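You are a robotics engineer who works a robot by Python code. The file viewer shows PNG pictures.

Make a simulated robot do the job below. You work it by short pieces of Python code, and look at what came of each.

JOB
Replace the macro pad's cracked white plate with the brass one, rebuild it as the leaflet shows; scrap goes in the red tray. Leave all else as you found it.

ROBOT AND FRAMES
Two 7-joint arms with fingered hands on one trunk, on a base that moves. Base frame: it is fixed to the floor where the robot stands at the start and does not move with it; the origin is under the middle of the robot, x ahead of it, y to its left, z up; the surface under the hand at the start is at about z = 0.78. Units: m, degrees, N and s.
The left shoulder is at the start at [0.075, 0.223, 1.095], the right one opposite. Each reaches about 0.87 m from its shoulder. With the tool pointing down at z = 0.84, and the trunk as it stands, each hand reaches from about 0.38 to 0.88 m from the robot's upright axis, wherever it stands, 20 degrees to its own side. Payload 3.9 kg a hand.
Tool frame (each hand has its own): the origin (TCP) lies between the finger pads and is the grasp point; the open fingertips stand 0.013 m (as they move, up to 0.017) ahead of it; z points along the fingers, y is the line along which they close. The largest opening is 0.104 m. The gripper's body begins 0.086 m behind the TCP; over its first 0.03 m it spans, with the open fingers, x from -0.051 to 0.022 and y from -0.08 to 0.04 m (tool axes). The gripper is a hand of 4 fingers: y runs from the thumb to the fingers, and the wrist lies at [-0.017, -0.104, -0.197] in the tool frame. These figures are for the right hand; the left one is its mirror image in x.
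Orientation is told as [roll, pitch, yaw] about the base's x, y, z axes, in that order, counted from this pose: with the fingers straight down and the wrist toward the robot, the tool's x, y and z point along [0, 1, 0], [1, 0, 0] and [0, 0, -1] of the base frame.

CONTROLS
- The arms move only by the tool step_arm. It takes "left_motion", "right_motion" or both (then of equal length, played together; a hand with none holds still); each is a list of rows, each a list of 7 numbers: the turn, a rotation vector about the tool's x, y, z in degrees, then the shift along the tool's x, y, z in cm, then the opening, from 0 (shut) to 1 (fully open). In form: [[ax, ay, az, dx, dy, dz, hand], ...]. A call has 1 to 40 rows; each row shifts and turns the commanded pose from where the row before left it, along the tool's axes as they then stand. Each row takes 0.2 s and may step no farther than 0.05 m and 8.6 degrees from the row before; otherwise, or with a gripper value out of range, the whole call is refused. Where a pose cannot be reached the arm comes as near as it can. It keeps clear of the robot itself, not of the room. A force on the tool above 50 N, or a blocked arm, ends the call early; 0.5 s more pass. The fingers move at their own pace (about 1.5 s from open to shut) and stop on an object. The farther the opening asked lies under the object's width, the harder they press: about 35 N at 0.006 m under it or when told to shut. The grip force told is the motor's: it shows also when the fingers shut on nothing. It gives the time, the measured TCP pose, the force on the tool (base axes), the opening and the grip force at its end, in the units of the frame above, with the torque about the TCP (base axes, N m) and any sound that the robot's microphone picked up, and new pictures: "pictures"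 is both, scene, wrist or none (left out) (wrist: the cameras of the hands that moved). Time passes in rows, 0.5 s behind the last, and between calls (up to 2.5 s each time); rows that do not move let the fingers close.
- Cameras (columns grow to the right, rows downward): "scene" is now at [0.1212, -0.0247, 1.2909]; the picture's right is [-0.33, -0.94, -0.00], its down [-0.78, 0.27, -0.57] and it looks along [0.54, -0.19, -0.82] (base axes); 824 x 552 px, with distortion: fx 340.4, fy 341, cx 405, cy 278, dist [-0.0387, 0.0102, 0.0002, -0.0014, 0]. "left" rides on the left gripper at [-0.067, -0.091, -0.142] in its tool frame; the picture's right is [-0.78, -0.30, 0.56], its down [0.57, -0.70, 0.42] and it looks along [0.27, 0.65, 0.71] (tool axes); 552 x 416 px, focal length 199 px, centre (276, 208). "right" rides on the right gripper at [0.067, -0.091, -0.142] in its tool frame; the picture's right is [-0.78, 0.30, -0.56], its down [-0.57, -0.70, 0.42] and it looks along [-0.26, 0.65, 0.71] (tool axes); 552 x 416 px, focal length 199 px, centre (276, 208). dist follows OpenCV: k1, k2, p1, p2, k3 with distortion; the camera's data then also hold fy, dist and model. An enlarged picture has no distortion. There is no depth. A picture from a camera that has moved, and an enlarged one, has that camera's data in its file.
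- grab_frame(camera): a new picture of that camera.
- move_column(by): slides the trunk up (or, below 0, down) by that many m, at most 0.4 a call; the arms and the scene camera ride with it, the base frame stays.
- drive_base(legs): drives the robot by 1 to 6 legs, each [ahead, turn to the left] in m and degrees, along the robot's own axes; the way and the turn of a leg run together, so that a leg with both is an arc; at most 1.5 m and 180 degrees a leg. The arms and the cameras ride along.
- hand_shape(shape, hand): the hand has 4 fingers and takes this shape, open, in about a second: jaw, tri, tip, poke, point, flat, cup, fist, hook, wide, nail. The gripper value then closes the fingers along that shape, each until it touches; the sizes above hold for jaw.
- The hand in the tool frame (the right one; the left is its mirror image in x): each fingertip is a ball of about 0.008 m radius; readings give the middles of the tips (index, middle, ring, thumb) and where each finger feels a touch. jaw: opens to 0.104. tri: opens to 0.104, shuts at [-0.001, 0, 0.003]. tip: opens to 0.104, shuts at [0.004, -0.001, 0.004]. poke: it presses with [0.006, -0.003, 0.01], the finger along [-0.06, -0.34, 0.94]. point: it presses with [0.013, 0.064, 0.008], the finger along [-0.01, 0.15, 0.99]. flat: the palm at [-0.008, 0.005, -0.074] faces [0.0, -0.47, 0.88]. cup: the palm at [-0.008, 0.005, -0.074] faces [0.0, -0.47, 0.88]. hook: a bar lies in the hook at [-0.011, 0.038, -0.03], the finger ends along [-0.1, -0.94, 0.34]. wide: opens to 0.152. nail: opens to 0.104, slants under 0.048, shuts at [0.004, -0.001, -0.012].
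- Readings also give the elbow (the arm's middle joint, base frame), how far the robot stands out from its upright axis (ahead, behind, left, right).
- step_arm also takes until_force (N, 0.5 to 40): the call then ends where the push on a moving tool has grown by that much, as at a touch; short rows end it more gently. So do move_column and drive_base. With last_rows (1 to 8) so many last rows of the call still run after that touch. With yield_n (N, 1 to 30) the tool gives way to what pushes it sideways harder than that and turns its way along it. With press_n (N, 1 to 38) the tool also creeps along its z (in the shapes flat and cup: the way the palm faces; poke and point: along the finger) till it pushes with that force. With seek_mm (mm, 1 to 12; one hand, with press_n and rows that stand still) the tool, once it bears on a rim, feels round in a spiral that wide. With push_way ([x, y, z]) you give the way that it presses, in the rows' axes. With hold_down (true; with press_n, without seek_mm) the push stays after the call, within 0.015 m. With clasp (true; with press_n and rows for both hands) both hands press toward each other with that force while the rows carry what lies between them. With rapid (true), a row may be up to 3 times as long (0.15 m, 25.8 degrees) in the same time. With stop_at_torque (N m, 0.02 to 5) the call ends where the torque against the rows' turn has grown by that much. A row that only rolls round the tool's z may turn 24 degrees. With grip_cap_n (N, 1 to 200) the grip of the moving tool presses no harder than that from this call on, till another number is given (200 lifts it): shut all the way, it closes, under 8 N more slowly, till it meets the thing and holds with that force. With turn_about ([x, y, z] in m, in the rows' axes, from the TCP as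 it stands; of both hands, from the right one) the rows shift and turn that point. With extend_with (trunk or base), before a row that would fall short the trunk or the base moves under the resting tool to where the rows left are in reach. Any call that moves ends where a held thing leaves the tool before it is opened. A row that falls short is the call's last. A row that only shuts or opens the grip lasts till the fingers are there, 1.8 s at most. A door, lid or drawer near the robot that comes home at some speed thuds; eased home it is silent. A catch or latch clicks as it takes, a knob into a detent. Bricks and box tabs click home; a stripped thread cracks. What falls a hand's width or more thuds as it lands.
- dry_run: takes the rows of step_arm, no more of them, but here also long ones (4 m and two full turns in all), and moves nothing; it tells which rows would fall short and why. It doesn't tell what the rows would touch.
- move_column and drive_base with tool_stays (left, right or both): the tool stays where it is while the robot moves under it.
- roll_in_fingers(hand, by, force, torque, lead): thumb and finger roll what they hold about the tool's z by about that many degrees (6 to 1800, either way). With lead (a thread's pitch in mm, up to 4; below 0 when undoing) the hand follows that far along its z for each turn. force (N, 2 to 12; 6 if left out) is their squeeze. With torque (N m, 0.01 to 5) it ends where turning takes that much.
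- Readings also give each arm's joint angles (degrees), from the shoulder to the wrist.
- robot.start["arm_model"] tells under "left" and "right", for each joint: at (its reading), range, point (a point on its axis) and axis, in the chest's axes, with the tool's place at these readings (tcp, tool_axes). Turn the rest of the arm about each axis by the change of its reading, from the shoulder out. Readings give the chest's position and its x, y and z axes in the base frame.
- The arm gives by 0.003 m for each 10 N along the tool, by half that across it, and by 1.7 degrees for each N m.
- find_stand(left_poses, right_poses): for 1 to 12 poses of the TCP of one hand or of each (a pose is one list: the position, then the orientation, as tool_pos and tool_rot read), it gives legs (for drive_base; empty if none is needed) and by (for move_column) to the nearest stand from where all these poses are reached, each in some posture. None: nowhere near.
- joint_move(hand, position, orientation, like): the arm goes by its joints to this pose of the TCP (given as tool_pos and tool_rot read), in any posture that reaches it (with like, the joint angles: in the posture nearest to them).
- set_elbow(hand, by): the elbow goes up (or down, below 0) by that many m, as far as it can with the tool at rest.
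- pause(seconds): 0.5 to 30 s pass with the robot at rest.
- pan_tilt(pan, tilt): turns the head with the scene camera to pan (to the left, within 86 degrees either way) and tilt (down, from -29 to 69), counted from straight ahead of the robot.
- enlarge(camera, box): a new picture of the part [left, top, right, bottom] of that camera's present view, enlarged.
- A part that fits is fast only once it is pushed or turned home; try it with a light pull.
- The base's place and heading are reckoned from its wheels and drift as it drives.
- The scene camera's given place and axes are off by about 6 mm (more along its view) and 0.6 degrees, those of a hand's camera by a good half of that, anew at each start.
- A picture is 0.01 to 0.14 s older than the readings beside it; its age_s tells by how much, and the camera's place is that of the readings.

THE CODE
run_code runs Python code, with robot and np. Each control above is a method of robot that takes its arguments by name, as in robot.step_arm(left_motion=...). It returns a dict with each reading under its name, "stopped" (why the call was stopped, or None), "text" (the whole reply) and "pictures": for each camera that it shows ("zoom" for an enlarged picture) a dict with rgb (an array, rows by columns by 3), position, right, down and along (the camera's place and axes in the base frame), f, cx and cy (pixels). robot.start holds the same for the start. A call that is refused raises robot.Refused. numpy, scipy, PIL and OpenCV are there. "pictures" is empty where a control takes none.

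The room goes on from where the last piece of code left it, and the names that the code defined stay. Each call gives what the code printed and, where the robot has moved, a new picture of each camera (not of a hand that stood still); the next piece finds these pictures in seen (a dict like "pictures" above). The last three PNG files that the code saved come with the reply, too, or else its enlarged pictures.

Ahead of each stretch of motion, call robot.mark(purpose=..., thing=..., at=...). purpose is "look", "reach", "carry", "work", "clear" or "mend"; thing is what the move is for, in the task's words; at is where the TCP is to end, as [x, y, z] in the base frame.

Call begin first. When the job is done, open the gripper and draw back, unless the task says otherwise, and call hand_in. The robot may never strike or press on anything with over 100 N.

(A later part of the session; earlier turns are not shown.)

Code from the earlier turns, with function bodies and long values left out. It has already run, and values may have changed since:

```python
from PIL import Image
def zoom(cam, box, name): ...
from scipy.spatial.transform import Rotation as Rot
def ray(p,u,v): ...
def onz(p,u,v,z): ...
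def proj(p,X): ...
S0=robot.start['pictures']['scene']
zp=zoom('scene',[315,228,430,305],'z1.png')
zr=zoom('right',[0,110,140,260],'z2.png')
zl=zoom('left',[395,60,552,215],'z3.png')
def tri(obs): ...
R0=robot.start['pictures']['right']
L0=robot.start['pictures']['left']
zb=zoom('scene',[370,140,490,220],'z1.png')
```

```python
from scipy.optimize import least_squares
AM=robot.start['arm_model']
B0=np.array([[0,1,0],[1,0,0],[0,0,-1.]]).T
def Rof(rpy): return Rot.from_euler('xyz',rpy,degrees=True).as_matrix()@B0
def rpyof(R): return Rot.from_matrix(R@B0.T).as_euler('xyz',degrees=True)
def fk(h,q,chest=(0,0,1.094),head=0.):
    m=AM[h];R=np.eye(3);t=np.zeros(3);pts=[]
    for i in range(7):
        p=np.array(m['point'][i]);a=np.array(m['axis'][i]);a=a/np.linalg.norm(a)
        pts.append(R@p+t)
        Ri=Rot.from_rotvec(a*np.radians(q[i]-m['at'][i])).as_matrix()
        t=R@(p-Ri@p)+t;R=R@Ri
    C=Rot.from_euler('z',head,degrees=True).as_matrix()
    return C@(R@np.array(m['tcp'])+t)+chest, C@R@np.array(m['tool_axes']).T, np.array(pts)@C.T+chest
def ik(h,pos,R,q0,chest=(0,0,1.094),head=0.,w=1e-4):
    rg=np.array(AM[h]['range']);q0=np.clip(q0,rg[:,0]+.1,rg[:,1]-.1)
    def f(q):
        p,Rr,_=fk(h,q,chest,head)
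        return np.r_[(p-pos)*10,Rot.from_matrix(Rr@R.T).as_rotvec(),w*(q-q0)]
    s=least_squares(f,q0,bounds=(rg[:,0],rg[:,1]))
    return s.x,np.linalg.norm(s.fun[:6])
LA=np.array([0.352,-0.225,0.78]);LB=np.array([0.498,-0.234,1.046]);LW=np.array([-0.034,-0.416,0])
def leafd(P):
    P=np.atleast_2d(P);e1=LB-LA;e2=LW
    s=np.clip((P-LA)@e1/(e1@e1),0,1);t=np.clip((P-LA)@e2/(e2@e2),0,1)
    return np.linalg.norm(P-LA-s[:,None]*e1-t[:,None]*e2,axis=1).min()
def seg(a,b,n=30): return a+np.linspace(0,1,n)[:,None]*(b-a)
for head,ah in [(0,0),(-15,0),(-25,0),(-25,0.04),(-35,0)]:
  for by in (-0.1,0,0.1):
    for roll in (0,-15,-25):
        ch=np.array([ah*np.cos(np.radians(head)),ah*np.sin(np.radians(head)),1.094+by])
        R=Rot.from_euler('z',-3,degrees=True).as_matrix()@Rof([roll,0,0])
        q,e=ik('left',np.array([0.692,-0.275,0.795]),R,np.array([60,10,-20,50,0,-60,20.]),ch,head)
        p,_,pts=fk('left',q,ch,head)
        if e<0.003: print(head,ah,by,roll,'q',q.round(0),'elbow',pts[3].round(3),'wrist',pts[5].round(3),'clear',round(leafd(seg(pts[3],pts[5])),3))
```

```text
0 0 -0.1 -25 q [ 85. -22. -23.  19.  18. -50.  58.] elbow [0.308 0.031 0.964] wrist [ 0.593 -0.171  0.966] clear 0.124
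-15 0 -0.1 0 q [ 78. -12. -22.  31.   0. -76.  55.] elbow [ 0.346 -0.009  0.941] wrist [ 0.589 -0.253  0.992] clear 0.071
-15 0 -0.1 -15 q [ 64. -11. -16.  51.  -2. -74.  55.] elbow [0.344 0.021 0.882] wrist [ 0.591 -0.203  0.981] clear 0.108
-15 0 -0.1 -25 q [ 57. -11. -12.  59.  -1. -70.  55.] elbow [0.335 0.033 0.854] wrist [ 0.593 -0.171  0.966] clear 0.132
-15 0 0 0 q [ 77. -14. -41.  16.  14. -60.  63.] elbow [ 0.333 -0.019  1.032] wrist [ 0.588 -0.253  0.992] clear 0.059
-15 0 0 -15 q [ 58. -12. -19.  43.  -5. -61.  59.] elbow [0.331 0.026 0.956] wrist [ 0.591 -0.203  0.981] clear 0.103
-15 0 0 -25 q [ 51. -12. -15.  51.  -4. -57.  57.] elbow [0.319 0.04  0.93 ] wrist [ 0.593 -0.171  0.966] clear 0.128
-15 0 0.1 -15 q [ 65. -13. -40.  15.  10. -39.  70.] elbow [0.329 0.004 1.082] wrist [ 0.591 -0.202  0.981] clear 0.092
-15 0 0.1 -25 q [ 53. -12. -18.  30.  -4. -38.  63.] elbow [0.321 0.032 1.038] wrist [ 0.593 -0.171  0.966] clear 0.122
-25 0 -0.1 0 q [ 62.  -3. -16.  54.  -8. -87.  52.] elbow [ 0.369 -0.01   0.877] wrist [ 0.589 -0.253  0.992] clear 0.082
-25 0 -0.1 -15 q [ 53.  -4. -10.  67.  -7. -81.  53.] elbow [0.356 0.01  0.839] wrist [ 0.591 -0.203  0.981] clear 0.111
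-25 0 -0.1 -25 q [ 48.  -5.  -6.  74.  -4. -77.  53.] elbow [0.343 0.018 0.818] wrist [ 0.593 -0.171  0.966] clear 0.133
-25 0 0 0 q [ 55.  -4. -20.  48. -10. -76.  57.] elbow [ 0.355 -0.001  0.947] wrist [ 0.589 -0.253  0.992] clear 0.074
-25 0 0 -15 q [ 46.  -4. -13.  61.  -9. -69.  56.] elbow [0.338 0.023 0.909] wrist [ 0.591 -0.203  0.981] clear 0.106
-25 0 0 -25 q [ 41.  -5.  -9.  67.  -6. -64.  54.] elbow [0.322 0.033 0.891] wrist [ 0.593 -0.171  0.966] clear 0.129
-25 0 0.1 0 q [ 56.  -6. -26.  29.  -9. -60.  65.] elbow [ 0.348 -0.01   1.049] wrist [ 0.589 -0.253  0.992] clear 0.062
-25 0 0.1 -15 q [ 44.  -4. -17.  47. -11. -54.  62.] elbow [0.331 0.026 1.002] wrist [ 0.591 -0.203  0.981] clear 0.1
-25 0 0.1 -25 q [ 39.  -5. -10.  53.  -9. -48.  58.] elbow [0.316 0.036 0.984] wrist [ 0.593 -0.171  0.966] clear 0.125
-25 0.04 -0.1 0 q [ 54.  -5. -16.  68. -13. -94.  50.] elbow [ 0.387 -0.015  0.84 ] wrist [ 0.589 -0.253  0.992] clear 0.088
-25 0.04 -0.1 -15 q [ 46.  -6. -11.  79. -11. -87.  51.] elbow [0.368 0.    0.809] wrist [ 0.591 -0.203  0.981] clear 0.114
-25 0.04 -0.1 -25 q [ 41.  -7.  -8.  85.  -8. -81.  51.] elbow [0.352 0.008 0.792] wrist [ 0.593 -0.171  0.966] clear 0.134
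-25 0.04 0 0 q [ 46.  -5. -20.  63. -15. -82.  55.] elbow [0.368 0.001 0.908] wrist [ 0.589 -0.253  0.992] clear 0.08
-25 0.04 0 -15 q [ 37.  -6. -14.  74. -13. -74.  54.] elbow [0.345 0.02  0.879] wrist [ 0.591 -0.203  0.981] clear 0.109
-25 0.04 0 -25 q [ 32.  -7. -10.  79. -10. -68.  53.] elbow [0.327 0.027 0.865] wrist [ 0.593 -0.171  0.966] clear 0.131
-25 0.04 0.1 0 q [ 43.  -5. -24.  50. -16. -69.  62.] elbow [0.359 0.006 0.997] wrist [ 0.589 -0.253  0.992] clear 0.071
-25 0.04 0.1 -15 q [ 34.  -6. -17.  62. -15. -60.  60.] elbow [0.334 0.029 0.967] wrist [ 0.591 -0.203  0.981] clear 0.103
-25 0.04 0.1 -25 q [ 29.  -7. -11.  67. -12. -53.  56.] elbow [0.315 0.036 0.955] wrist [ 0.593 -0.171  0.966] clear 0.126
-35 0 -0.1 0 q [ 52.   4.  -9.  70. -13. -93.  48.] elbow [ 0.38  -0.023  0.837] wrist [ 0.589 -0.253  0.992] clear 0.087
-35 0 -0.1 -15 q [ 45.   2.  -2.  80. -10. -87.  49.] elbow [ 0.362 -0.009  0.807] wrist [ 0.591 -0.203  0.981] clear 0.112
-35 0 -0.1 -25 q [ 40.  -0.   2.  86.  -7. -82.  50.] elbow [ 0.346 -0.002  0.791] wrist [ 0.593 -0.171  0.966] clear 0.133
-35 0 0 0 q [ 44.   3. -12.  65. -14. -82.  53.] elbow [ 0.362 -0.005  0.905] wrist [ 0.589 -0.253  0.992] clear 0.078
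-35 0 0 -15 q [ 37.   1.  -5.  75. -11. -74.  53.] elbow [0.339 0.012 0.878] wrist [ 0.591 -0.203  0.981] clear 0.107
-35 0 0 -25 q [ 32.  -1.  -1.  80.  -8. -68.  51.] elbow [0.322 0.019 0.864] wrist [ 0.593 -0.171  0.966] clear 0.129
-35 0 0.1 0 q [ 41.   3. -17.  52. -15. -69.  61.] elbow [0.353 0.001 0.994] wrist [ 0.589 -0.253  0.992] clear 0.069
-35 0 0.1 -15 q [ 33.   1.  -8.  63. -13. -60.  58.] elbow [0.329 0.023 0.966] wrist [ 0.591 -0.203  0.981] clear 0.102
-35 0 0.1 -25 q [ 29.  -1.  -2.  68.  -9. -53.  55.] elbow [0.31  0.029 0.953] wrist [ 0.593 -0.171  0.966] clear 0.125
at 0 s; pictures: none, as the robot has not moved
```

```python
LOG=[]
def show(r,hands=('left','right')):
    global ST
    ST=r
    s=f"t={r['clock']} stopped={r['stopped']}"
    for h in hands:
        s+=f"\n {h}: pos {r[h+'_tool_pos']} rot {r[h+'_tool_rot']} F {r[h+'_wrist_force']} T {r[h+'_torque']} w {r[h+'_gripper_width']} gf {r[h+'_grasp_force']} elbow {r[h+'_elbow']} q {r[h+'_joint angles']}"
    known=set(robot.start.keys())
    ex={k:v for k,v in r.items() if k not in known}
    if ex: s+=f"\n extra {ex}"
    print(s)
robot.mark(purpose='reach',thing='macro pad',at=[0.49,-0.356,1.10])
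r=robot.move_column(by=0.08);show(r);print(r['text'])
def grab(c):
    return robot.grab_frame(camera=c)['pictures'][c]
S1=grab('scene');R1=grab('right');L1=grab('left')
```

```text
t=1.5 stopped=None
 left: pos [0.4668, 0.1552, 0.9923] rot [0.1, 0.1, 0.0] F [-1.1, -0.5, 0.2] T [0.03, -0.01, 0.02] w 0.1039 gf 0.0 elbow [0.1775, 0.2298, 0.9069] q [15.4, 3.9, -18.9, 136.7, -6.3, -115.1, 20.3]
 right: pos [0.4915, -0.3546, 1.0995] rot [0.0, 0.0, 0.1] F [1.0, -0.2, -0.1] T [0.02, -0.02, -0.04] w 0.1037 gf 0.1 elbow [0.1169, -0.5035, 1.1098] q [6.5, 74.3, 18.2, 131.3, 70.2, -89.6, 36.5]
clock: 1.5
left_tool_pos: [0.4668, 0.1552, 0.9923]
left_tool_rot: [0.1, 0.1, 0.0]
left_wrist_force: [-1.1, -0.5, 0.2]
left_torque: [0.03, -0.01, 0.02]
left_gripper_width: 0.1039
left_grasp_force: 0.0
left_shape: jaw
left_fingertips: [[-0.0122, 0.0587, 0.0037], [0.0109, 0.0604, 0.0044], [0.035, 0.0602, 0.0], [-0.0005, -0.0599, 0.0021]]
left_joint angles: [15.4, 3.9, -18.9, 136.7, -6.3, -115.1, 20.3]
left_elbow: [0.1775, 0.2298, 0.9069]
right_tool_pos: [0.4915, -0.3546, 1.0995]
right_tool_rot: [0.0, 0.0, 0.1]
right_wrist_force: [1.0, -0.2, -0.1]
right_torque: [0.02, -0.02, -0.04]
right_gripper_width: 0.1037
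right_grasp_force: 0.1
right_shape: jaw
right_fingertips: [[0.0118, 0.0586, 0.0033], [-0.0108, 0.0596, 0.004], [-0.0347, 0.0601, -0.0007], [0.0003, -0.0609, 0.001]]
right_joint angles: [6.5, 74.3, 18.2, 131.3, 70.2, -89.6, 36.5]
right_elbow: [0.1169, -0.5035, 1.1098]
trunk travel left (down, up): [-0.627, 0.313]
robot x, y, heading: [-0.0001, 0.0018, -0.0]
stands out: [0.568, 0.235, 0.295, 0.579]
chest position: [0.0003, 0.0005, 1.1745]
chest axes: [[1.0, 0.0001, -0.0004], [-0.0001, 1.0, 0.0002], [0.0004, -0.0002, 1.0]]
head pan, tilt: [-19.1, 55.4]
at 2 s; pictures: scene, right, left
```

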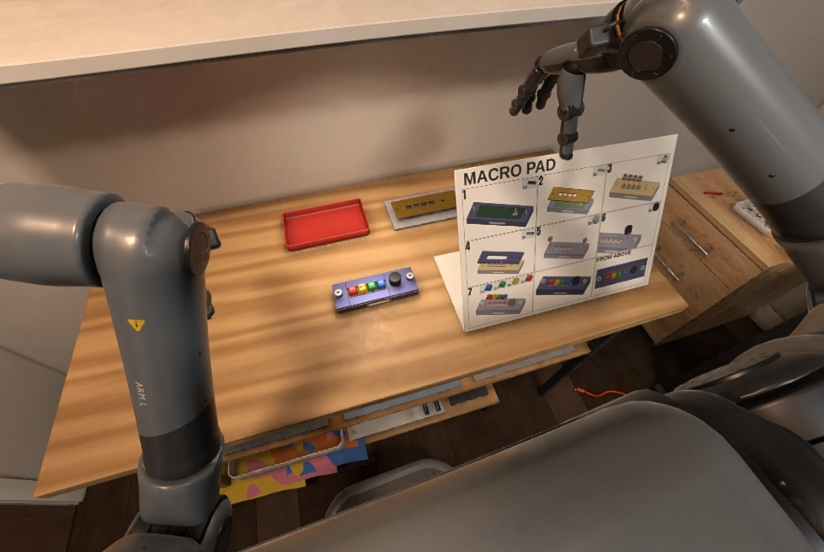

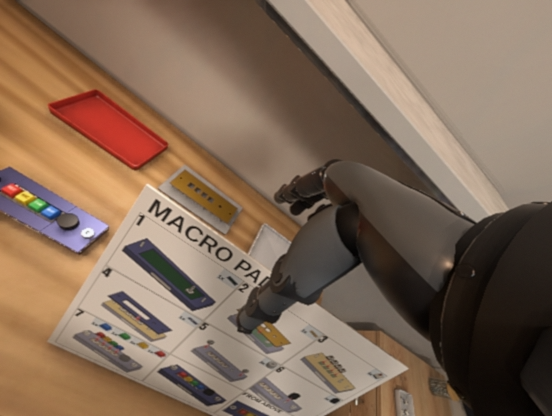

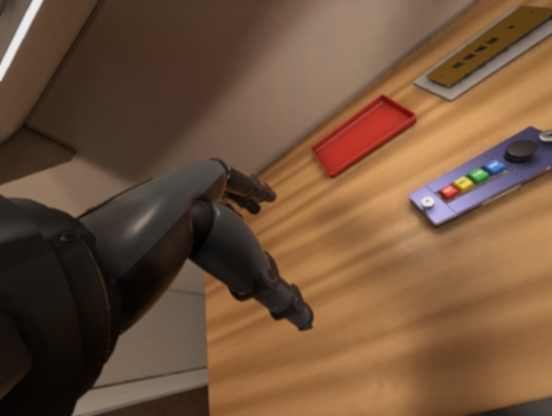

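```python
for a,b in ((S0,S1),(R0,R1),(L0,L1)):
    print(b['position']-a['position'], b['along']-a['along'], b['right']-a['right'])
print(repr(R1['position']), R1['position'].tolist())
zR1a=zoom('right',[155,155,255,235],'z1.png')
zR1b=zoom('right',[225,200,325,280],'z2.png')
zL1a=zoom('left',[410,0,552,105],'z3.png')
zS1=zoom('scene',[325,255,425,325],'s1.png')
zR1c=zoom('right',[0,160,115,260],'s2.png')
zL1c=zoom('left',[405,120,552,230],'s3.png')
for n in ('z1','z2','z3'): Image.open(n+'.png').save(n+'b.png')
```

```text
[ 0.0002 -0.0001  0.0798] [-0.0002  0.     -0.0001] [0. 0. 0.]
[-0.001   0.0001  0.079 ] [-0.0009  0.     -0.0006] [ 0.0006  0.     -0.0003]
[-0.0002  0.0003  0.0785] [-0.0008 -0.0007 -0.001 ] [-0.002   0.0006  0.0001]
array([ 0.4006, -0.2892,  1.2424]) [0.4006, -0.2892, 1.2424]
at 2 s; pictures: z1b.png, z2b.png, z3b.png
```

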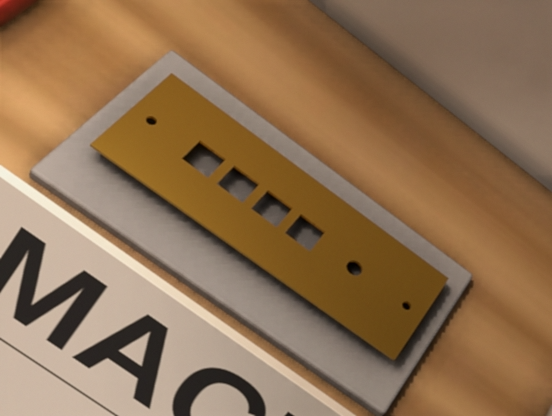

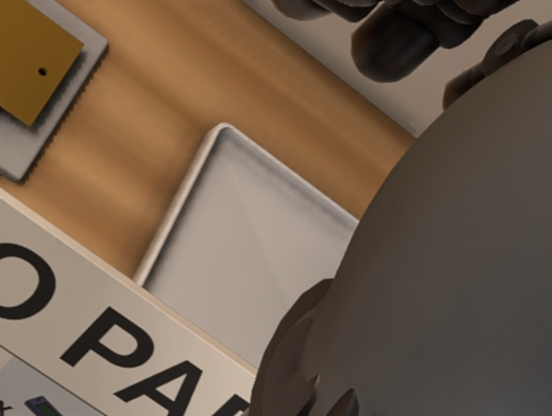

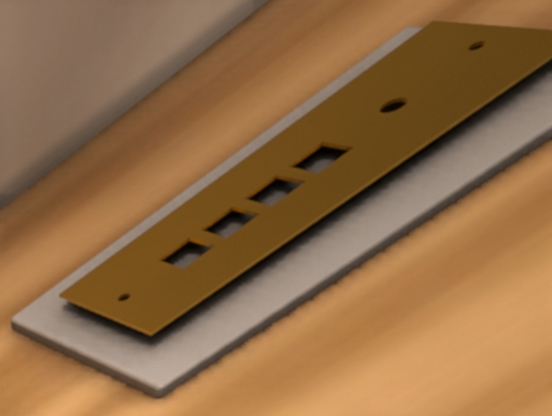

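```python
for n,a,b in [('low shelf corner',(503,395),(498,401)),('cloth corner',(230,499),(231,502)),('cloth R',(366,458),(367,462)),('mid shelf corner',(604,340),(589,352)),('rail',(336,444),(341,447)),('base',(432,456),(429,460)),('tableFR',(716,286),(687,308))]:
    print(n,tri([(S0,*a),(S1,*b)]))
for z in (1.15,1.2,1.25,1.3):
    print(z,onz(S1,0,84,z),onz(S1,300,52,z),onz(S1,600,20,z))
# planes of upper shelf's lower front edge from scene and right cameras
def plane(p,a,b):
    o,d1=ray(p,*a);_,d2=ray(p,*b);n=np.cross(d1,d2);return n/np.linalg.norm(n),o
n1,o1=plane(S1,(0,84),(600,20));n2,o2=plane(R1,(275,5),(478,222))
for y in (0.2,0,-0.3):
    print(np.linalg.solve(np.array([n1,n2,[0,1,0]]),[n1@o1,n2@o2,y]))
```

```text
low shelf corner (array([ 0.3302, -0.47  ,  0.054 ]), [0.17, 0.17])
cloth corner (array([ 0.4829,  0.9081, -0.9678]), [13.29, 13.29])
cloth R (array([0.2681, 0.0394, 0.2537]), [2.38, 2.38])
mid shelf corner (array([ 0.2864, -0.6009,  0.5238]), [0.98, 0.98])
rail (array([0.3383, 0.1104, 0.2149]), [1.86, 1.86])
base (array([ 0.1926, -0.1087,  0.4984]), [0.95, 0.95])
tableFR (array([ 0.2476, -0.6716,  0.7847]), [0.37, 0.37])
1.15 [0.7517 0.3438 1.15  ] [ 0.7047 -0.0606  1.15  ] [ 0.6718 -0.5783  1.15  ]
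1.2 [0.6089 0.2603 1.2   ] [ 0.5726 -0.0525  1.2   ] [ 0.5471 -0.4529  1.2   ]
1.25 [0.4661 0.1768 1.25  ] [ 0.4404 -0.0444  1.25  ] [ 0.4224 -0.3275  1.25  ]
1.3 [0.3233 0.0933 1.3   ] [ 0.3083 -0.0363  1.3   ] [ 0.2977 -0.2021  1.3   ]
[0.6234 0.2    1.1927]
[0.5748 0.     1.2043]
[ 0.502  -0.3     1.2215]
at 2 s; pictures: none, as the robot has not moved
```

```python
zs=zoom('scene',[200,0,440,110],'z1.png')
zr_=zoom('right',[240,0,420,140],'z2.png')
zl_=zoom('left',[0,0,200,200],'z3.png')
```

```text
at 2 s; pictures: z1.png, z2.png, z3.png
```

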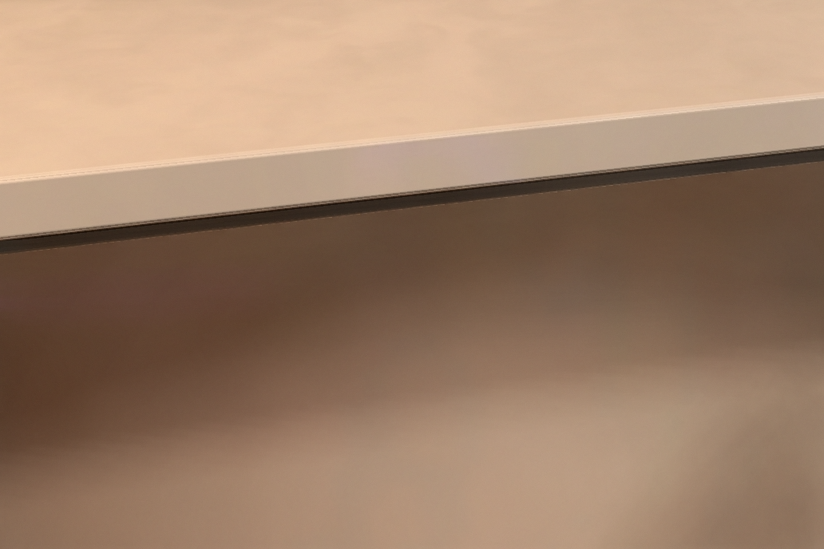

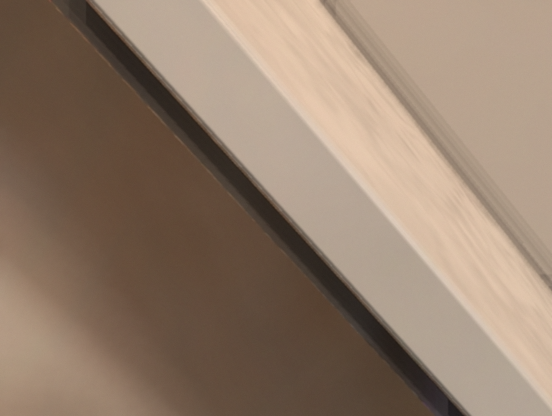

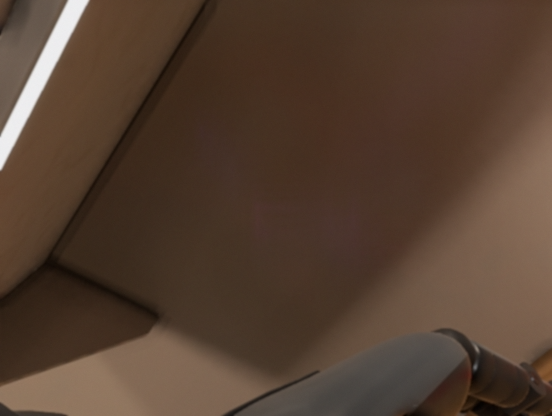

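```python
for (a,b,c,d,nm) in [((0,237),(823,146),(88,0),(468,415),'lower'),((0,183),(823,98),(203,0),(551,393),'upper')]:
    n1,o1=plane(zs,a,b);n2,o2=plane(zr_,c,d)
    for y in (0.2,0,-0.35):
        print(nm,np.linalg.solve(np.array([n1,n2,[0,1,0]]),[n1@o1,n2@o2,y]))
```

```text
lower [0.6026 0.2    1.2012]
lower [0.5754 0.     1.206 ]
lower [ 0.5278 -0.35    1.2143]
upper [0.6266 0.2    1.2082]
upper [0.5931 0.     1.2145]
upper [ 0.5346 -0.35    1.2255]
at 2 s; pictures: none, as the robot has not moved
```

```python
zq=zoom('scene',[180,330,620,552],'z1.png')
for z in (0.15,0.3):
    P=np.array([onz(S0,u,v,z) for u,v in [(320,517),(327,500),(341,486),(380,470),(415,457),(432,455),(445,459),(456,466)]])
    Rz=Rot.from_euler('z',-25,degrees=True).as_matrix()
    print(z,P[:,:2].round(3).tolist(),(P@Rz.T)[:,0].max())
for z in (0.0,0.06,0.15,0.25):
    print(z,onz(S0,230,499,z),onz(S0,299,484,z),onz(S0,366,458,z),'|',onz(S1,231,502,z),onz(S1,367,462,z))
```

```text
0.15 [[0.181, 0.204], [0.214, 0.177], [0.236, 0.131], [0.238, 0.013], [0.237, -0.097], [0.225, -0.147], [0.202, -0.18], [0.174, -0.204]] 0.2691656443053256
0.3 [[0.173, 0.174], [0.202, 0.15], [0.221, 0.111], [0.223, 0.008], [0.222, -0.087], [0.212, -0.131], [0.192, -0.16], [0.167, -0.18]] 0.2468464474105742
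0.0 [0.3293 0.5005 0.    ] [0.3005 0.2813 0.    ] [0.304  0.0521 0.    ] | [0.3319 0.5302 0.    ] [0.3015 0.0569 0.    ]
0.06 [0.3196 0.4761 0.06  ] [0.2922 0.2671 0.06  ] [0.2955 0.0485 0.06  ] | [0.3227 0.5059 0.06  ] [0.2937 0.0533 0.06  ]
0.15 [0.3051 0.4395 0.15  ] [0.2797 0.2457 0.15  ] [0.2828 0.0432 0.15  ] | [0.3089 0.4695 0.15  ] [0.2818 0.0479 0.15  ]
0.25 [0.289  0.3988 0.25  ] [0.2658 0.222  0.25  ] [0.2686 0.0372 0.25  ] | [0.2935 0.429  0.25  ] [0.2687 0.042  0.25  ]
at 2 s; pictures: z1.png
```

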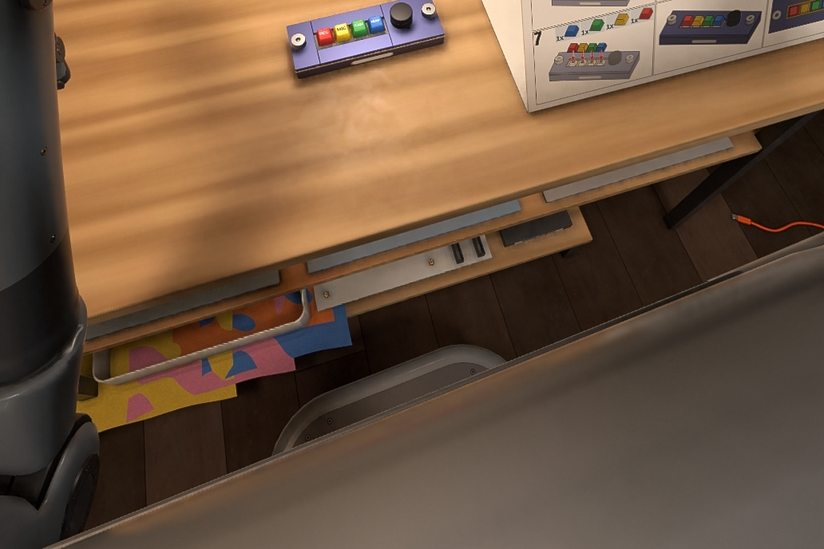

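```python
robot.mark(purpose='reach',thing='macro pad',at=[0.48,-0.06,0.99])
r=robot.drive_base(legs=[[-0.012,-26]]);show(r);print(r['robot x, y, heading'],r['chest position'],r['chest axes'])
r=robot.pan_tilt(pan=22,tilt=56);show(r)
S2=r['pictures']['scene'];L2=grab('left');R2=grab('right')
```

```text
t=3.6 stopped=None
 left: pos [0.4754, -0.0667, 0.9933] rot [0.0, 0.0, -26.3] F [-0.7, 0.9, 0.8] T [0.0, -0.01, 0.0] w 0.1039 gf 0.0 elbow [0.2505, 0.1299, 0.9034] q [15.5, 3.9, -18.8, 136.7, -6.3, -115.2, 20.2]
 right: pos [0.2711, -0.5329, 1.1006] rot [0.0, 0.1, -26.1] F [0.1, -0.2, 0.2] T [-0.01, 0.01, 0.03] w 0.1037 gf 0.1 elbow [-0.1281, -0.5023, 1.1083] q [6.7, 74.4, 18.1, 131.2, 70.3, -89.6, 36.5]
[-0.0164, 0.0025, -26.2] [-0.0113, 0.003, 1.174] [[0.897, -0.442, 0.0001], [0.442, 0.897, 0.0004], [-0.0003, -0.0003, 1.0]]
t=5.1 stopped=None
 left: pos [0.4757, -0.067, 0.9932] rot [0.0, 0.0, -26.3] F [0.8, 0.6, 0.9] T [-0.01, 0.0, 0.0] w 0.1039 gf 0.1 elbow [0.2499, 0.1253, 0.9002] q [15.5, 3.9, -18.8, 136.7, -6.3, -115.2, 20.2]
 right: pos [0.2711, -0.533, 1.1006] rot [0.0, 0.0, -26.4] F [-0.6, 0.2, -0.4] T [-0.01, -0.01, 0.01] w 0.1037 gf 0.0 elbow [-0.1263, -0.5014, 1.1103] q [6.7, 74.4, 18.2, 131.2, 70.3, -89.6, 36.5]
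at 5 s; pictures: scene, right, left
```

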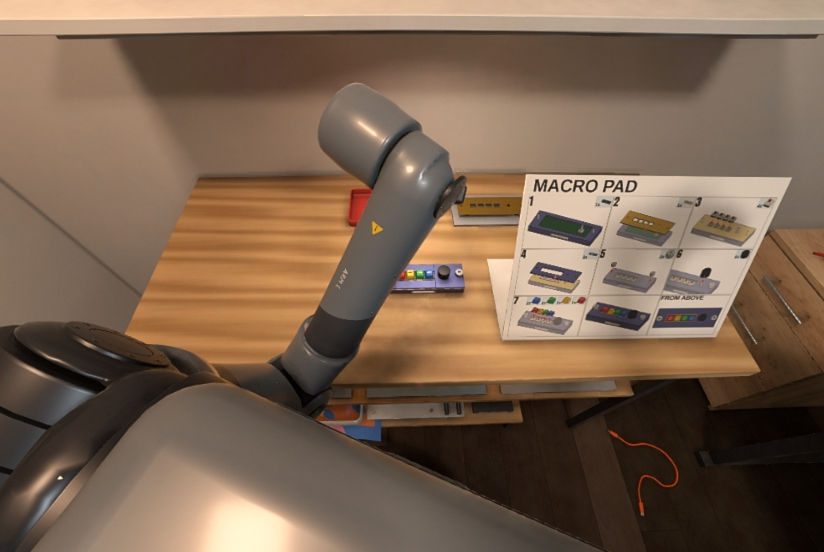

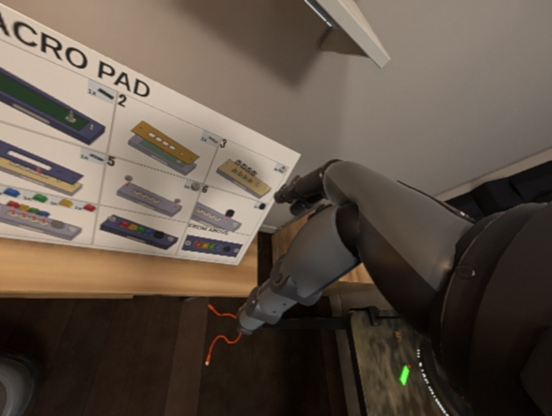

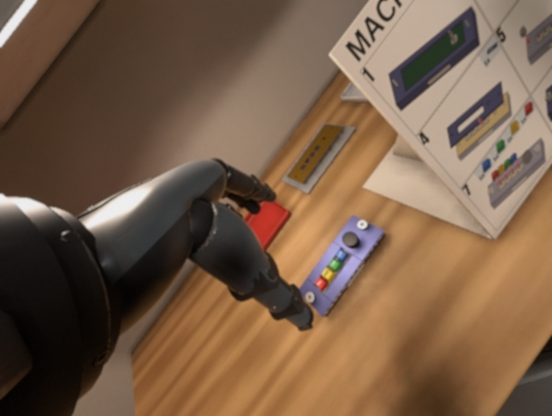

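```python
zL2=zoom('left',[275,205,415,320],'z1.png')
zS2=zoom('scene',[385,245,485,312],'z2.png')
zL2b=zoom('left',[270,115,380,200],'z3.png')
zS2b=zoom('scene',[440,175,540,242],'s1.png')
print(L2['position'],R2['position'],S2['position'])
def cam2tool(h,p):
    # nominal mount
    off=np.array([0.067 if h=='right' else -0.067,-0.091,-0.142])
    return off
for h,p0,s0 in (('left',L0,robot.start),('right',R0,robot.start),('left',L2,ST),('right',R2,ST)):
    Rt=Rof(s0[h+'_tool_rot']);C=np.stack([p0['right'],p0['down'],p0['along']],1)
    print(h,Rt.T@(p0['position']-np.array(s0[h+'_tool_pos'])),(Rt.T@C).T.round(4).tolist())
for n in ('z1','z2','z3'): Image.open(n+'.png').save(n+'b.png')
```

```text
[ 0.3655 -0.087   1.136 ] [ 0.2198 -0.4332  1.2423] [ 0.1072 -0.0252  1.3699]
left [-0.0676 -0.09   -0.1431] [[-0.7758, -0.2955, 0.5575], [0.5724, -0.7013, 0.4248], [0.2655, 0.6487, 0.7132]]
right [ 0.0669 -0.0889 -0.1427] [[-0.776, 0.2952, -0.5573], [-0.572, -0.7018, 0.4247], [-0.2656, 0.6484, 0.7135]]
left [-0.0668 -0.0899 -0.1428] [[-0.7762, -0.2958, 0.5567], [0.5722, -0.7012, 0.4252], [0.2646, 0.6487, 0.7136]]
right [ 0.0666 -0.0903 -0.1417] [[-0.7753, 0.2978, -0.5569], [-0.5742, -0.6995, 0.4253], [-0.263, 0.6496, 0.7134]]
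at 5 s; pictures: z1b.png, z2b.png, z3b.png
```

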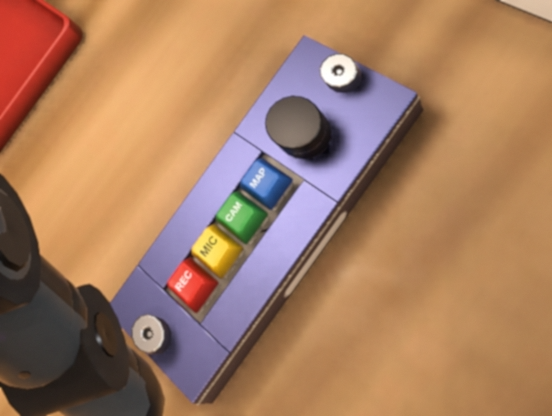

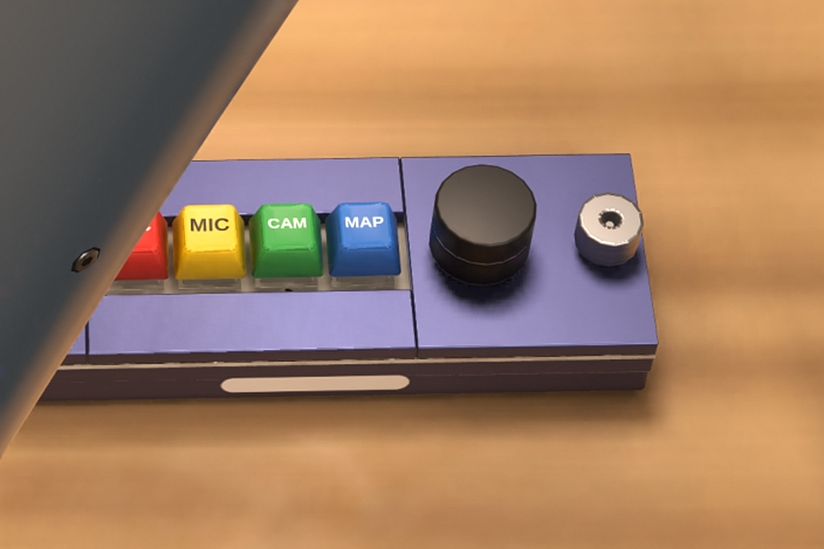

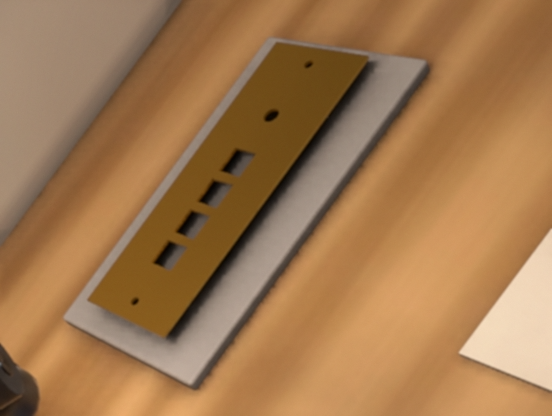

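```python
robot.mark(purpose='reach',thing='keycaps of the macro pad',at=[0.49,-0.10,0.86])
r=robot.hand_shape(shape='tip',hand='right');show(r,('right',));print(r['right_fingertips'])
r=robot.hand_shape(shape='poke',hand='left');show(r,('left',));print(r['left_fingertips'])
print(r['text'])
a=zoom('right',[215,140,385,350],'z1.png')
b=zoom('left',[190,140,360,300],'z2.png')
print(a['position'],b['position'])
```

```text
t=6.0 stopped=None
 right: pos [0.2711, -0.5329, 1.1006] rot [0.0, 0.0, -26.4] F [-0.4, -0.6, 0.2] T [0.02, -0.01, 0.03] w 0.0981 gf 0.0 elbow [-0.1263, -0.5014, 1.1103] q [6.7, 74.4, 18.2, 131.2, 70.3, -89.6, 36.5]
[[0.0122, 0.0583, 0.0028], [-0.0108, -0.0035, -0.0442], [-0.0309, -0.0077, -0.0505], [0.0003, -0.0609, 0.001]]
t=7.6 stopped=None
 left: pos [0.4756, -0.0668, 0.9933] rot [0.0, 0.0, -26.3] F [0.4, -0.1, 0.3] T [0.01, -0.02, -0.02] w 0.0002 gf 0.0 elbow [0.2499, 0.1253, 0.9002] q [15.5, 3.9, -18.8, 136.7, -6.3, -115.2, 20.2]
[[-0.0068, -0.0067, 0.0013], [0.0105, -0.0026, -0.0402], [0.0295, -0.0073, -0.0511], [-0.0168, 0.0004, -0.0325]]
clock: 7.6
left_tool_pos: [0.4756, -0.0668, 0.9933]
left_tool_rot: [0.0, 0.0, -26.3]
left_wrist_force: [0.4, -0.1, 0.3]
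left_torque: [0.01, -0.02, -0.02]
left_gripper_width: 0.0002
left_grasp_force: 0.0
left_shape: poke
left_fingertips: [[-0.0068, -0.0067, 0.0013], [0.0105, -0.0026, -0.0402], [0.0295, -0.0073, -0.0511], [-0.0168, 0.0004, -0.0325]]
left_joint angles: [15.5, 3.9, -18.8, 136.7, -6.3, -115.2, 20.2]
left_elbow: [0.2499, 0.1253, 0.9002]
right_tool_pos: [0.2711, -0.5329, 1.1007]
right_tool_rot: [0.0, 0.0, -26.4]
right_wrist_force: [0.5, 0.6, -1.4]
right_torque: [0.01, 0.04, 0.02]
right_gripper_width: 0.098
right_grasp_force: 0.0
right_shape: tip
right_fingertips: [[0.0122, 0.0583, 0.0028], [-0.0113, -0.0049, -0.0455], [-0.0304, -0.0068, -0.054], [0.0003, -0.0609, 0.001]]
right_joint angles: [6.7, 74.4, 18.2, 131.2, 70.3, -89.6, 36.5]
right_elbow: [-0.1263, -0.5014, 1.1103]
trunk travel left (down, up): [-0.627, 0.313]
robot x, y, heading: [-0.0164, 0.0025, -26.3]
stands out: [0.558, 0.235, 0.295, 0.579]
chest position: [-0.0109, 0.0033, 1.174]
chest axes: [[0.8968, -0.4425, -0.0001], [0.4425, 0.8968, 0.0001], [0.0, -0.0001, 1.0]]
head pan, tilt: [21.9, 56.0]
[ 0.2198 -0.4331  1.2424] [ 0.3653 -0.0868  1.1361]
at 8 s; pictures: scene, right, left, z1.png, z2.png
```

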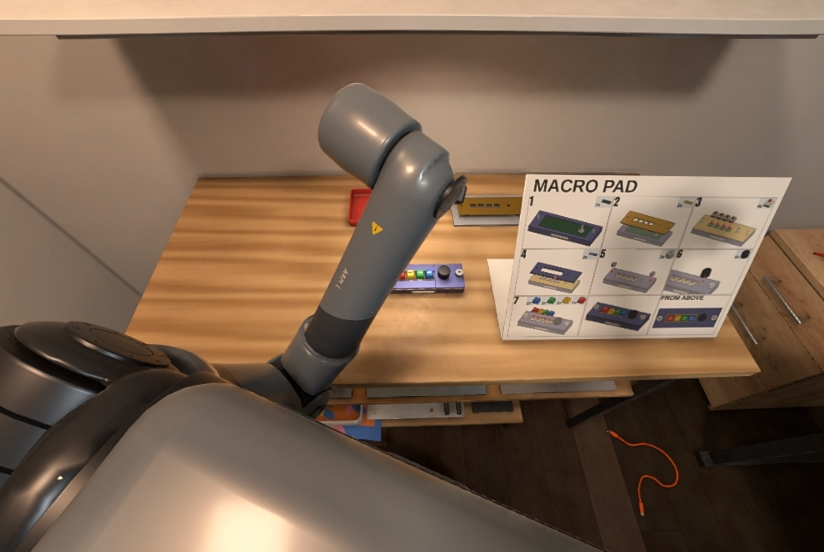

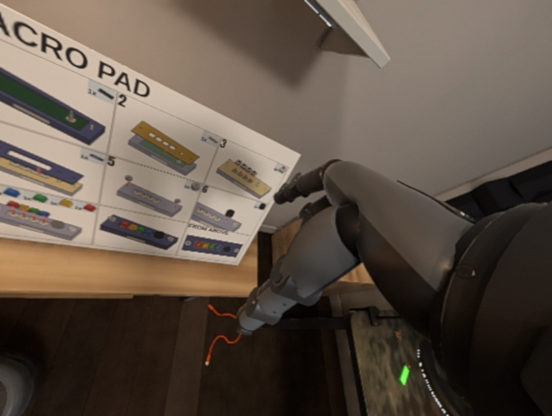

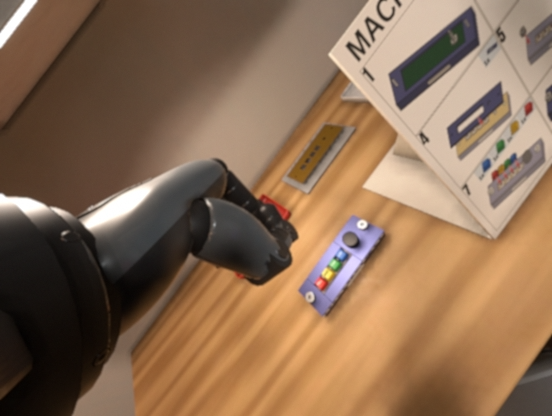

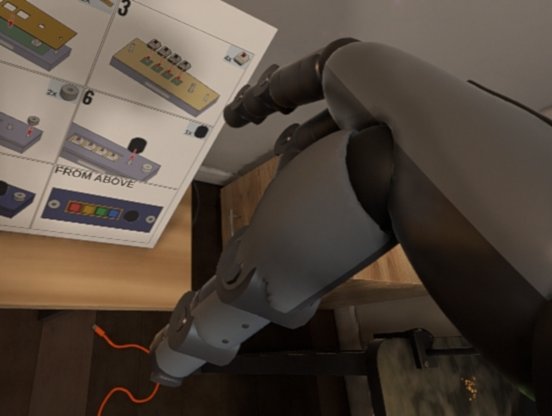

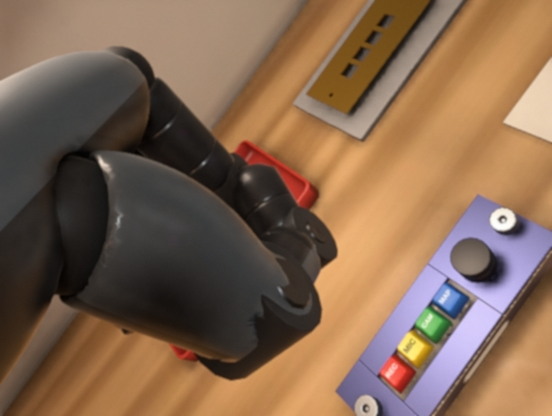

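```python
from scipy.spatial.transform import Slerp
def Rz(a): return Rot.from_euler('z',a,degrees=True).as_matrix()
def Ry(a): return Rot.from_euler('y',a,degrees=True).as_matrix()
def Rx(a): return Rot.from_euler('x',a,degrees=True).as_matrix()
def orth(M):
    U,_,Vt=np.linalg.svd(M);return U@Vt
MOFF={'right':np.array([0.0669,-0.0900,-0.1425]),'left':np.array([-0.0669,-0.0900,-0.1425])}
_c=orth(np.array([[-0.7758,0.2960,-0.5572],[-0.5726,-0.7010,0.4250],[-0.2648,0.6488,0.7134]]).T)
MROT={'right':_c,'left':orth(np.diag([-1,1,1])@_c@np.diag([-1,1,1]))}
def Cof(p): return orth(np.stack([p['right'],p['down'],p['along']],1))
def toolcam(h,p):
    R=Cof(p)@MROT[h].T
    return np.array(p['position'])-R@MOFF[h],R
def meas(h):
    return toolcam(h,grab(h))
CMD={h:list(meas(h)) for h in ('left','right')}
OPEN={'left':1.0,'right':1.0}
for h in CMD: print(h,CMD[h][0],rpyof(CMD[h][1]))
def dense(h,wps,blend=0.03):
    # wps: list of (pos,R or None,open or None); corners are rounded
    P=[np.array(CMD[h][0])];Rs=[CMD[h][1]];O=[OPEN[h]]
    for w in wps:
        w=list(w)+[None]*(3-len(w))
        P.append(np.array(w[0],float) if w[0] is not None else P[-1]);Rs.append(w[1] if w[1] is not None else Rs[-1]);O.append(w[2] if w[2] is not None else O[-1])
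    P=np.array(P);n=len(P)-1;sl=Slerp(np.arange(n+1),Rot.from_matrix(np.array(Rs)))
    t=np.linspace(0,n,n*200+1)
    X=np.stack([np.interp(t,np.arange(n+1),P[:,k]) for k in range(3)],1)
    for i in range(1,n):
        la=np.linalg.norm(P[i]-P[i-1]);lb=np.linalg.norm(P[i+1]-P[i])
        if la<1e-6 or lb<1e-6: continue
        b=min(blend,0.5*la,0.5*lb);fa=b/la;fb=b/lb
        A=P[i]+(P[i-1]-P[i])*fa;Bq=P[i]+(P[i+1]-P[i])*fb
        m=(t>=i-fa)&(t<=i+fb)
        s=np.where(t[m]<i,0.5*(t[m]-(i-fa))/fa,0.5+0.5*(t[m]-i)/fb)[:,None]
        X[m]=(1-s)**2*A+2*s*(1-s)*P[i]+s**2*Bq
    return t,X,sl,np.interp(t,np.arange(n+1),O)
def plan(h,wps,step=0.035,astep=7.0,N=None,blend=0.03,ease=True):
    t,X,sl,O=dense(h,wps,blend)
    Rr=sl(t);da=np.degrees((Rr[:-1].inv()*Rr[1:]).magnitude())
    c=np.maximum(np.maximum(np.linalg.norm(np.diff(X,axis=0),axis=1)/step,da/astep),np.abs(np.diff(O))/0.15)+1e-9
    s=np.r_[0,np.cumsum(c)]
    n=max(1,int(np.ceil(s[-1]+(1.6 if ease else -1e-6))))
    if N is None: return n
    v=np.ones(N)
    if ease and N>=3:
        v[0]=0.5;v[-1]=0.3
        if N>=5: v[-2]=0.65
    ss=np.cumsum(v)/v.sum()*s[-1]
    tt=np.clip(np.interp(ss,s,t),0,t[-1]);tt[-1]=t[-1]
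    return [(np.array([np.interp(a,t,X[:,k]) for k in range(3)]),sl([a])[0].as_matrix(),float(np.interp(a,t,O))) for a in tt]
def torows(h,poses):
    p,R=CMD[h];rows=[]
    for (q,Q,o) in poses:
        rows.append([*Rot.from_matrix(R.T@Q).as_rotvec(degrees=True),*(R.T@(q-p)*100),float(np.clip(o,0,1))]);p,R=q,Q
    return [[float(x) for x in r] for r in rows]
def go(left=None,right=None,dry=False,step=0.035,astep=7.0,blend=0.03,ease=True,tail=0,quiet=False,**kw):
    W={h:w for h,w in (('left',left),('right',right)) if w is not None}
    N=max(plan(h,w,step,astep,None,blend,ease) for h,w in W.items())
    PS={h:plan(h,w,step,astep,N,blend,ease) for h,w in W.items()}
    for h in PS: PS[h]+= [PS[h][-1]]*tail
    args={h+'_motion':torows(h,PS[h]) for h in PS}
    if dry:
        r=robot.dry_run(**args);print(N,r['text']);return r
    r=robot.step_arm(**args,**kw)
    for h in PS:
        OPEN[h]=PS[h][-1][2]
        m=meas(h)
        if r['stopped'] or any(k in kw for k in ('press_n','yield_n')): CMD[h]=list(m)
        else: CMD[h]=[PS[h][-1][0],PS[h][-1][1]]
        LOG.append((h,r['clock'],PS[h][-1][0].copy(),m[0],np.array(r[h+'_tool_pos']),m[1],r[h+'_tool_rot']))
        if not quiet: print(h,'cam-derived',m[0],rpyof(m[1]).round(2),'minus aim mm',((m[0]-PS[h][-1][0])*1000).round(2),'reading minus cam',((np.array(r[h+'_tool_pos'])-m[0])*1000).round(2))
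    show(r,tuple(PS))
    return r
YAW=-3.2
RW=Rof([0,0,YAW])
RH=Rz(-85)@Ry(-35)@B0
print(RH[:,2],rpyof(RH))
go(left=[([0.49,0.0,0.93],None),([0.497,0.003,0.865],RH)],right=[([0.33,-0.30,1.07],None),([0.40,-0.14,0.99],RW),([0.485,-0.105,0.90],RW,0.32)],dry=True,blend=0.08)
```

```text
left [ 0.4756 -0.0667  0.9936] [ -0.0285  -0.0137 -26.2819]
right [ 0.271  -0.5329  1.0999] [  0.0168  -0.0126 -26.25  ]
[ 0.05   -0.5714 -0.8192] [  0. -35. -85.]
19 right hand would fall short: row 11, 12, 13, 14, 15, 16, 17, 18, 19 (row 11: joint 1, 2 at its end (1 is at the shoulder); short by 0.012 m and 1.0 degrees; another posture of the arm reaches the last pose; with extend_with the robot looks for a place from which the rows are in reach)
left fingertips at the last pose, as now bent (base frame): [[0.491, 0.009, 0.861], [0.506, 0.031, 0.897], [0.524, 0.042, 0.903], [0.478, 0.021, 0.893]]
right fingertips at the last pose, as now bent (base frame): [[0.544, -0.096, 0.898], [0.481, -0.116, 0.947], [0.477, -0.135, 0.955], [0.426, -0.102, 0.9]]
at 8 s; pictures: scene
```

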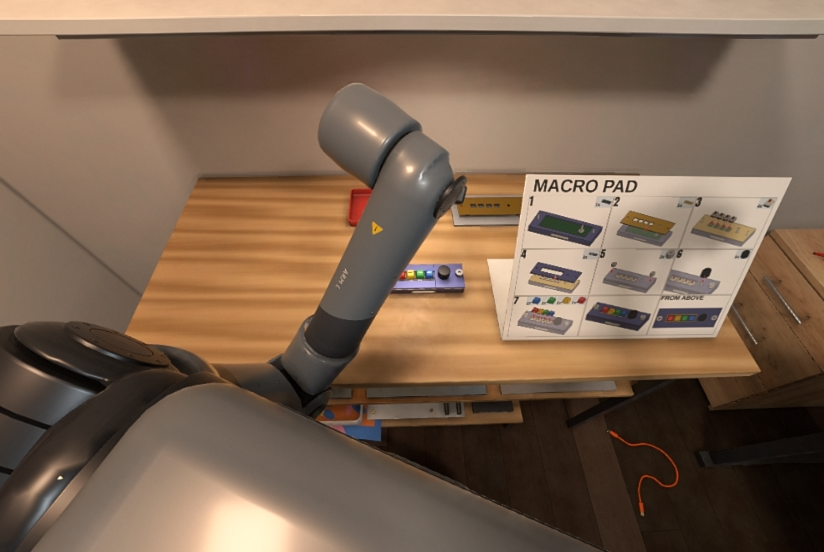

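```python
CH=np.array([-0.0111,0.0031,1.174]);HD=-26.27
qr=np.array(ST['right_joint angles']);ql=np.array(ST['left_joint angles'])
p,R,pts=fk('right',qr,CH,HD);print(p,pts[3],pts[1])
def ik_el(h,pos,R,q0,j,val):
    rg=np.array(AM[h]['range']);q0=np.clip(q0,rg[:,0]+.1,rg[:,1]-.1)
    def f(q):
        p,Rr,_=fk(h,q,CH,HD)
        return np.r_[(p-pos)*10,Rot.from_matrix(Rr@R.T).as_rotvec(),0.01*(q[j]-val)]
    s=least_squares(f,q0,bounds=(rg[:,0],rg[:,1]))
    return s.x,np.linalg.norm(s.fun[:6])
for tgt in ([0.49,-0.105,0.81],[0.49,-0.045,0.81],[0.49,-0.165,0.81],[0.42,-0.10,0.79],[0.271,-0.533,1.10]):
    for j2 in (-5,10,25,40,55):
        q,e=ik_el('right',np.array(tgt),RW if tgt[2]<1 else Rof([0,0,-26.3]),np.array([20,j2,0,90,20,-70,0.]),1,j2)
        p,R,pts=fk('right',q,CH,HD)
        print(tgt,j2,round(e,4),q.round(0),pts[3].round(3),'leaf',round(leafd(seg(pts[3],pts[5])),3))
```

```text
[ 0.2719 -0.5324  1.1008] [-0.1281 -0.4997  1.1096] [-0.045  -0.2287  1.1743]
[0.49, -0.105, 0.81] -5 0.0 [ 18.  -5. -48.  94.  -9. -77.  33.] [ 0.072 -0.227  0.907] leaf 0.14
[0.49, -0.105, 0.81] 10 0.0 [ 32.  10. -61.  98.   5. -77.  51.] [ 0.106 -0.313  0.937] leaf 0.139
[0.49, -0.105, 0.81] 25 0.0 [ 60.  25. -85. 102.  23. -68.  79.] [ 0.173 -0.391  1.049] leaf 0.133
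[0.49, -0.105, 0.81] 40 0.0446 [ 74.  29. -99. 104.  28. -58.  93.] [ 0.198 -0.402  1.117] leaf 0.13
[0.49, -0.105, 0.81] 55 0.0934 [ 73.  31. -99. 105.  26. -55.  93.] [ 0.191 -0.41   1.117] leaf 0.126
[0.49, -0.045, 0.81] -5 0.0 [ 25.  -5. -58.  90.  -7. -79.  45.] [ 0.099 -0.233  0.92 ] leaf 0.185
[0.49, -0.045, 0.81] 10 0.0 [ 47.  10. -75.  95.  13. -77.  68.] [ 0.159 -0.321  0.981] leaf 0.166
[0.49, -0.045, 0.81] 25 0.0274 [ 76.  18. -98.  99.  30. -63.  95.] [ 0.224 -0.356  1.111] leaf 0.16
[0.49, -0.045, 0.81] 40 0.0786 [ 75.  21. -99. 101.  29. -60.  96.] [ 0.218 -0.366  1.11 ] leaf 0.156
[0.49, -0.045, 0.81] 55 0.1273 [ 74.  22. -99. 102.  27. -58.  96.] [ 0.213 -0.375  1.109] leaf 0.152
[0.49, -0.165, 0.81] -5 0.0 [ 15.  -5. -39.  97.  -8. -76.  22.] [ 0.058 -0.225  0.902] leaf 0.097
[0.49, -0.165, 0.81] 10 0.0 [ 25.  10. -50. 100.   4. -76.  38.] [ 0.074 -0.307  0.919] leaf 0.097
[0.49, -0.165, 0.81] 25 0.0 [ 40.  25. -66. 103.  16. -71.  57.] [ 0.108 -0.386  0.978] leaf 0.097
[0.49, -0.165, 0.81] 40 0.0136 [ 73.  36. -98. 106.  29. -55.  89.] [ 0.174 -0.433  1.126] leaf 0.097
[0.49, -0.165, 0.81] 55 0.0623 [ 72.  38. -99. 107.  27. -52.  89.] [ 0.167 -0.44   1.126] leaf 0.094
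[0.42, -0.1, 0.79] -5 0.0 [  1.  -5. -51. 104. -20. -76.  27.] [-0.006 -0.194  0.888] leaf 0.178
[0.42, -0.1, 0.79] 10 0.0 [ 16.  10. -61. 108.  -8. -79.  45.] [ 0.03  -0.288  0.899] leaf 0.178
[0.42, -0.1, 0.79] 25 0.0 [ 38.  25. -77. 111.   7. -77.  70.] [ 0.097 -0.382  0.968] leaf 0.176
[0.42, -0.1, 0.79] 40 0.0323 [  66.   32. -100.  115.   18.  -66.   96.] [ 0.168 -0.421  1.084] leaf 0.171
[0.42, -0.1, 0.79] 55 0.0845 [  65.   35. -100.  115.   17.  -63.   96.] [ 0.16  -0.429  1.085] leaf 0.167
[0.271, -0.533, 1.1] -5 0.0279 [  78.  -17.   62.  116.  -46. -115.  -54.] [ 0.252 -0.231  1.109] leaf 0.245
[0.271, -0.533, 1.1] 10 0.1842 [  24.   23.   21.  135.   28. -115.    7.] [ 0.038 -0.396  0.949] leaf 0.343
[0.271, -0.533, 1.1] 25 0.0954 [  23.   34.   20.  133.   39. -115.   16.] [ 0.007 -0.433  0.972] leaf 0.379
[0.271, -0.533, 1.1] 40 0.0167 [  22.   42.   17.  131.   47. -115.   22.] [-0.012 -0.457  0.995] leaf 0.392
[0.271, -0.533, 1.1] 55 0.0 [  17.   55.   16.  131.   58. -106.   29.] [-0.063 -0.483  1.033] leaf 0.395
at 8 s; pictures: none, as the robot has not moved
```

```python
def handpts(h,p,R):
    s=1 if h=='right' else -1
    L=[[0.012,0.066,0.011],[0,-0.069,0.011],[-0.051,0.04,-0.086],[-0.051,-0.08,-0.086],[0.022,0.04,-0.086],[0.022,-0.08,-0.116],[-0.051,0.04,-0.116],[-0.051,-0.08,-0.116],[0.067,-0.091,-0.142],[-0.04,0.0,-0.04],[-0.051,0.03,-0.06]]
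    L=np.array(L)*[s,1,1];return p+L@R.T
tgt=np.array([0.475,-0.115,0.90])
qg,e=ik_el('right',tgt,RW,np.array([20,8,0,90,20,-70,0.]),1,8);print(qg,e)
for s in np.linspace(0,1,11):
    q=qr+(qg-qr)*s;p,R,pts=fk('right',q,CH,HD);H=handpts('right',p,R)
    print(round(s,1),p.round(3),rpyof(R).round(0),'leaf hand',round(leafd(H),3),'arm',round(leafd(seg(pts[3],pts[5])),3),'maxx',H[:,0].max().round(3))
go(left=[([0.485,-0.02,0.94],None),([0.497,0.012,0.865],RH)],dry=True,blend=0.05)
```

```text
[ 33.3909   8.     -53.1878 108.7462   7.1176 -91.1456  44.9307] 2.1725010860136693e-10
0.0 [ 0.272 -0.532  1.101] [  0.  -0. -26.] leaf hand 0.14 arm 0.395 maxx 0.336
0.1 [ 0.29  -0.534  1.062] [  3.   2. -28.] leaf hand 0.105 arm 0.356 maxx 0.354
0.2 [ 0.312 -0.524  1.022] [  5.   4. -29.] leaf hand 0.067 arm 0.314 maxx 0.376
0.3 [ 0.337 -0.502  0.984] [  7.   6. -28.] leaf hand 0.028 arm 0.272 maxx 0.4
0.4 [ 0.364 -0.47   0.951] [  8.   7. -27.] leaf hand 0.011 arm 0.231 maxx 0.427
0.5 [ 0.391 -0.427  0.923] [  8.   8. -25.] leaf hand 0.014 arm 0.195 maxx 0.455
0.6 [ 0.417 -0.376  0.902] [  7.   8. -22.] leaf hand 0.003 arm 0.164 maxx 0.481
0.7 [ 0.44  -0.317  0.89 ] [  6.   8. -18.] leaf hand 0.009 arm 0.142 maxx 0.505
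0.8 [ 0.458 -0.253  0.885] [  5.   6. -13.] leaf hand 0.015 arm 0.13 maxx 0.524
0.9 [ 0.47  -0.185  0.889] [ 3.  4. -9.] leaf hand 0.03 arm 0.134 maxx 0.537
1.0 [ 0.475 -0.115  0.9  ] [ 0.  0. -3.] leaf hand 0.071 arm 0.174 maxx 0.542
14 every row is in reach
left fingertips at the last pose, as now bent (base frame): [[0.491, 0.018, 0.861], [0.506, 0.04, 0.896], [0.524, 0.051, 0.903], [0.478, 0.03, 0.893]]
at 8 s; pictures: scene
```

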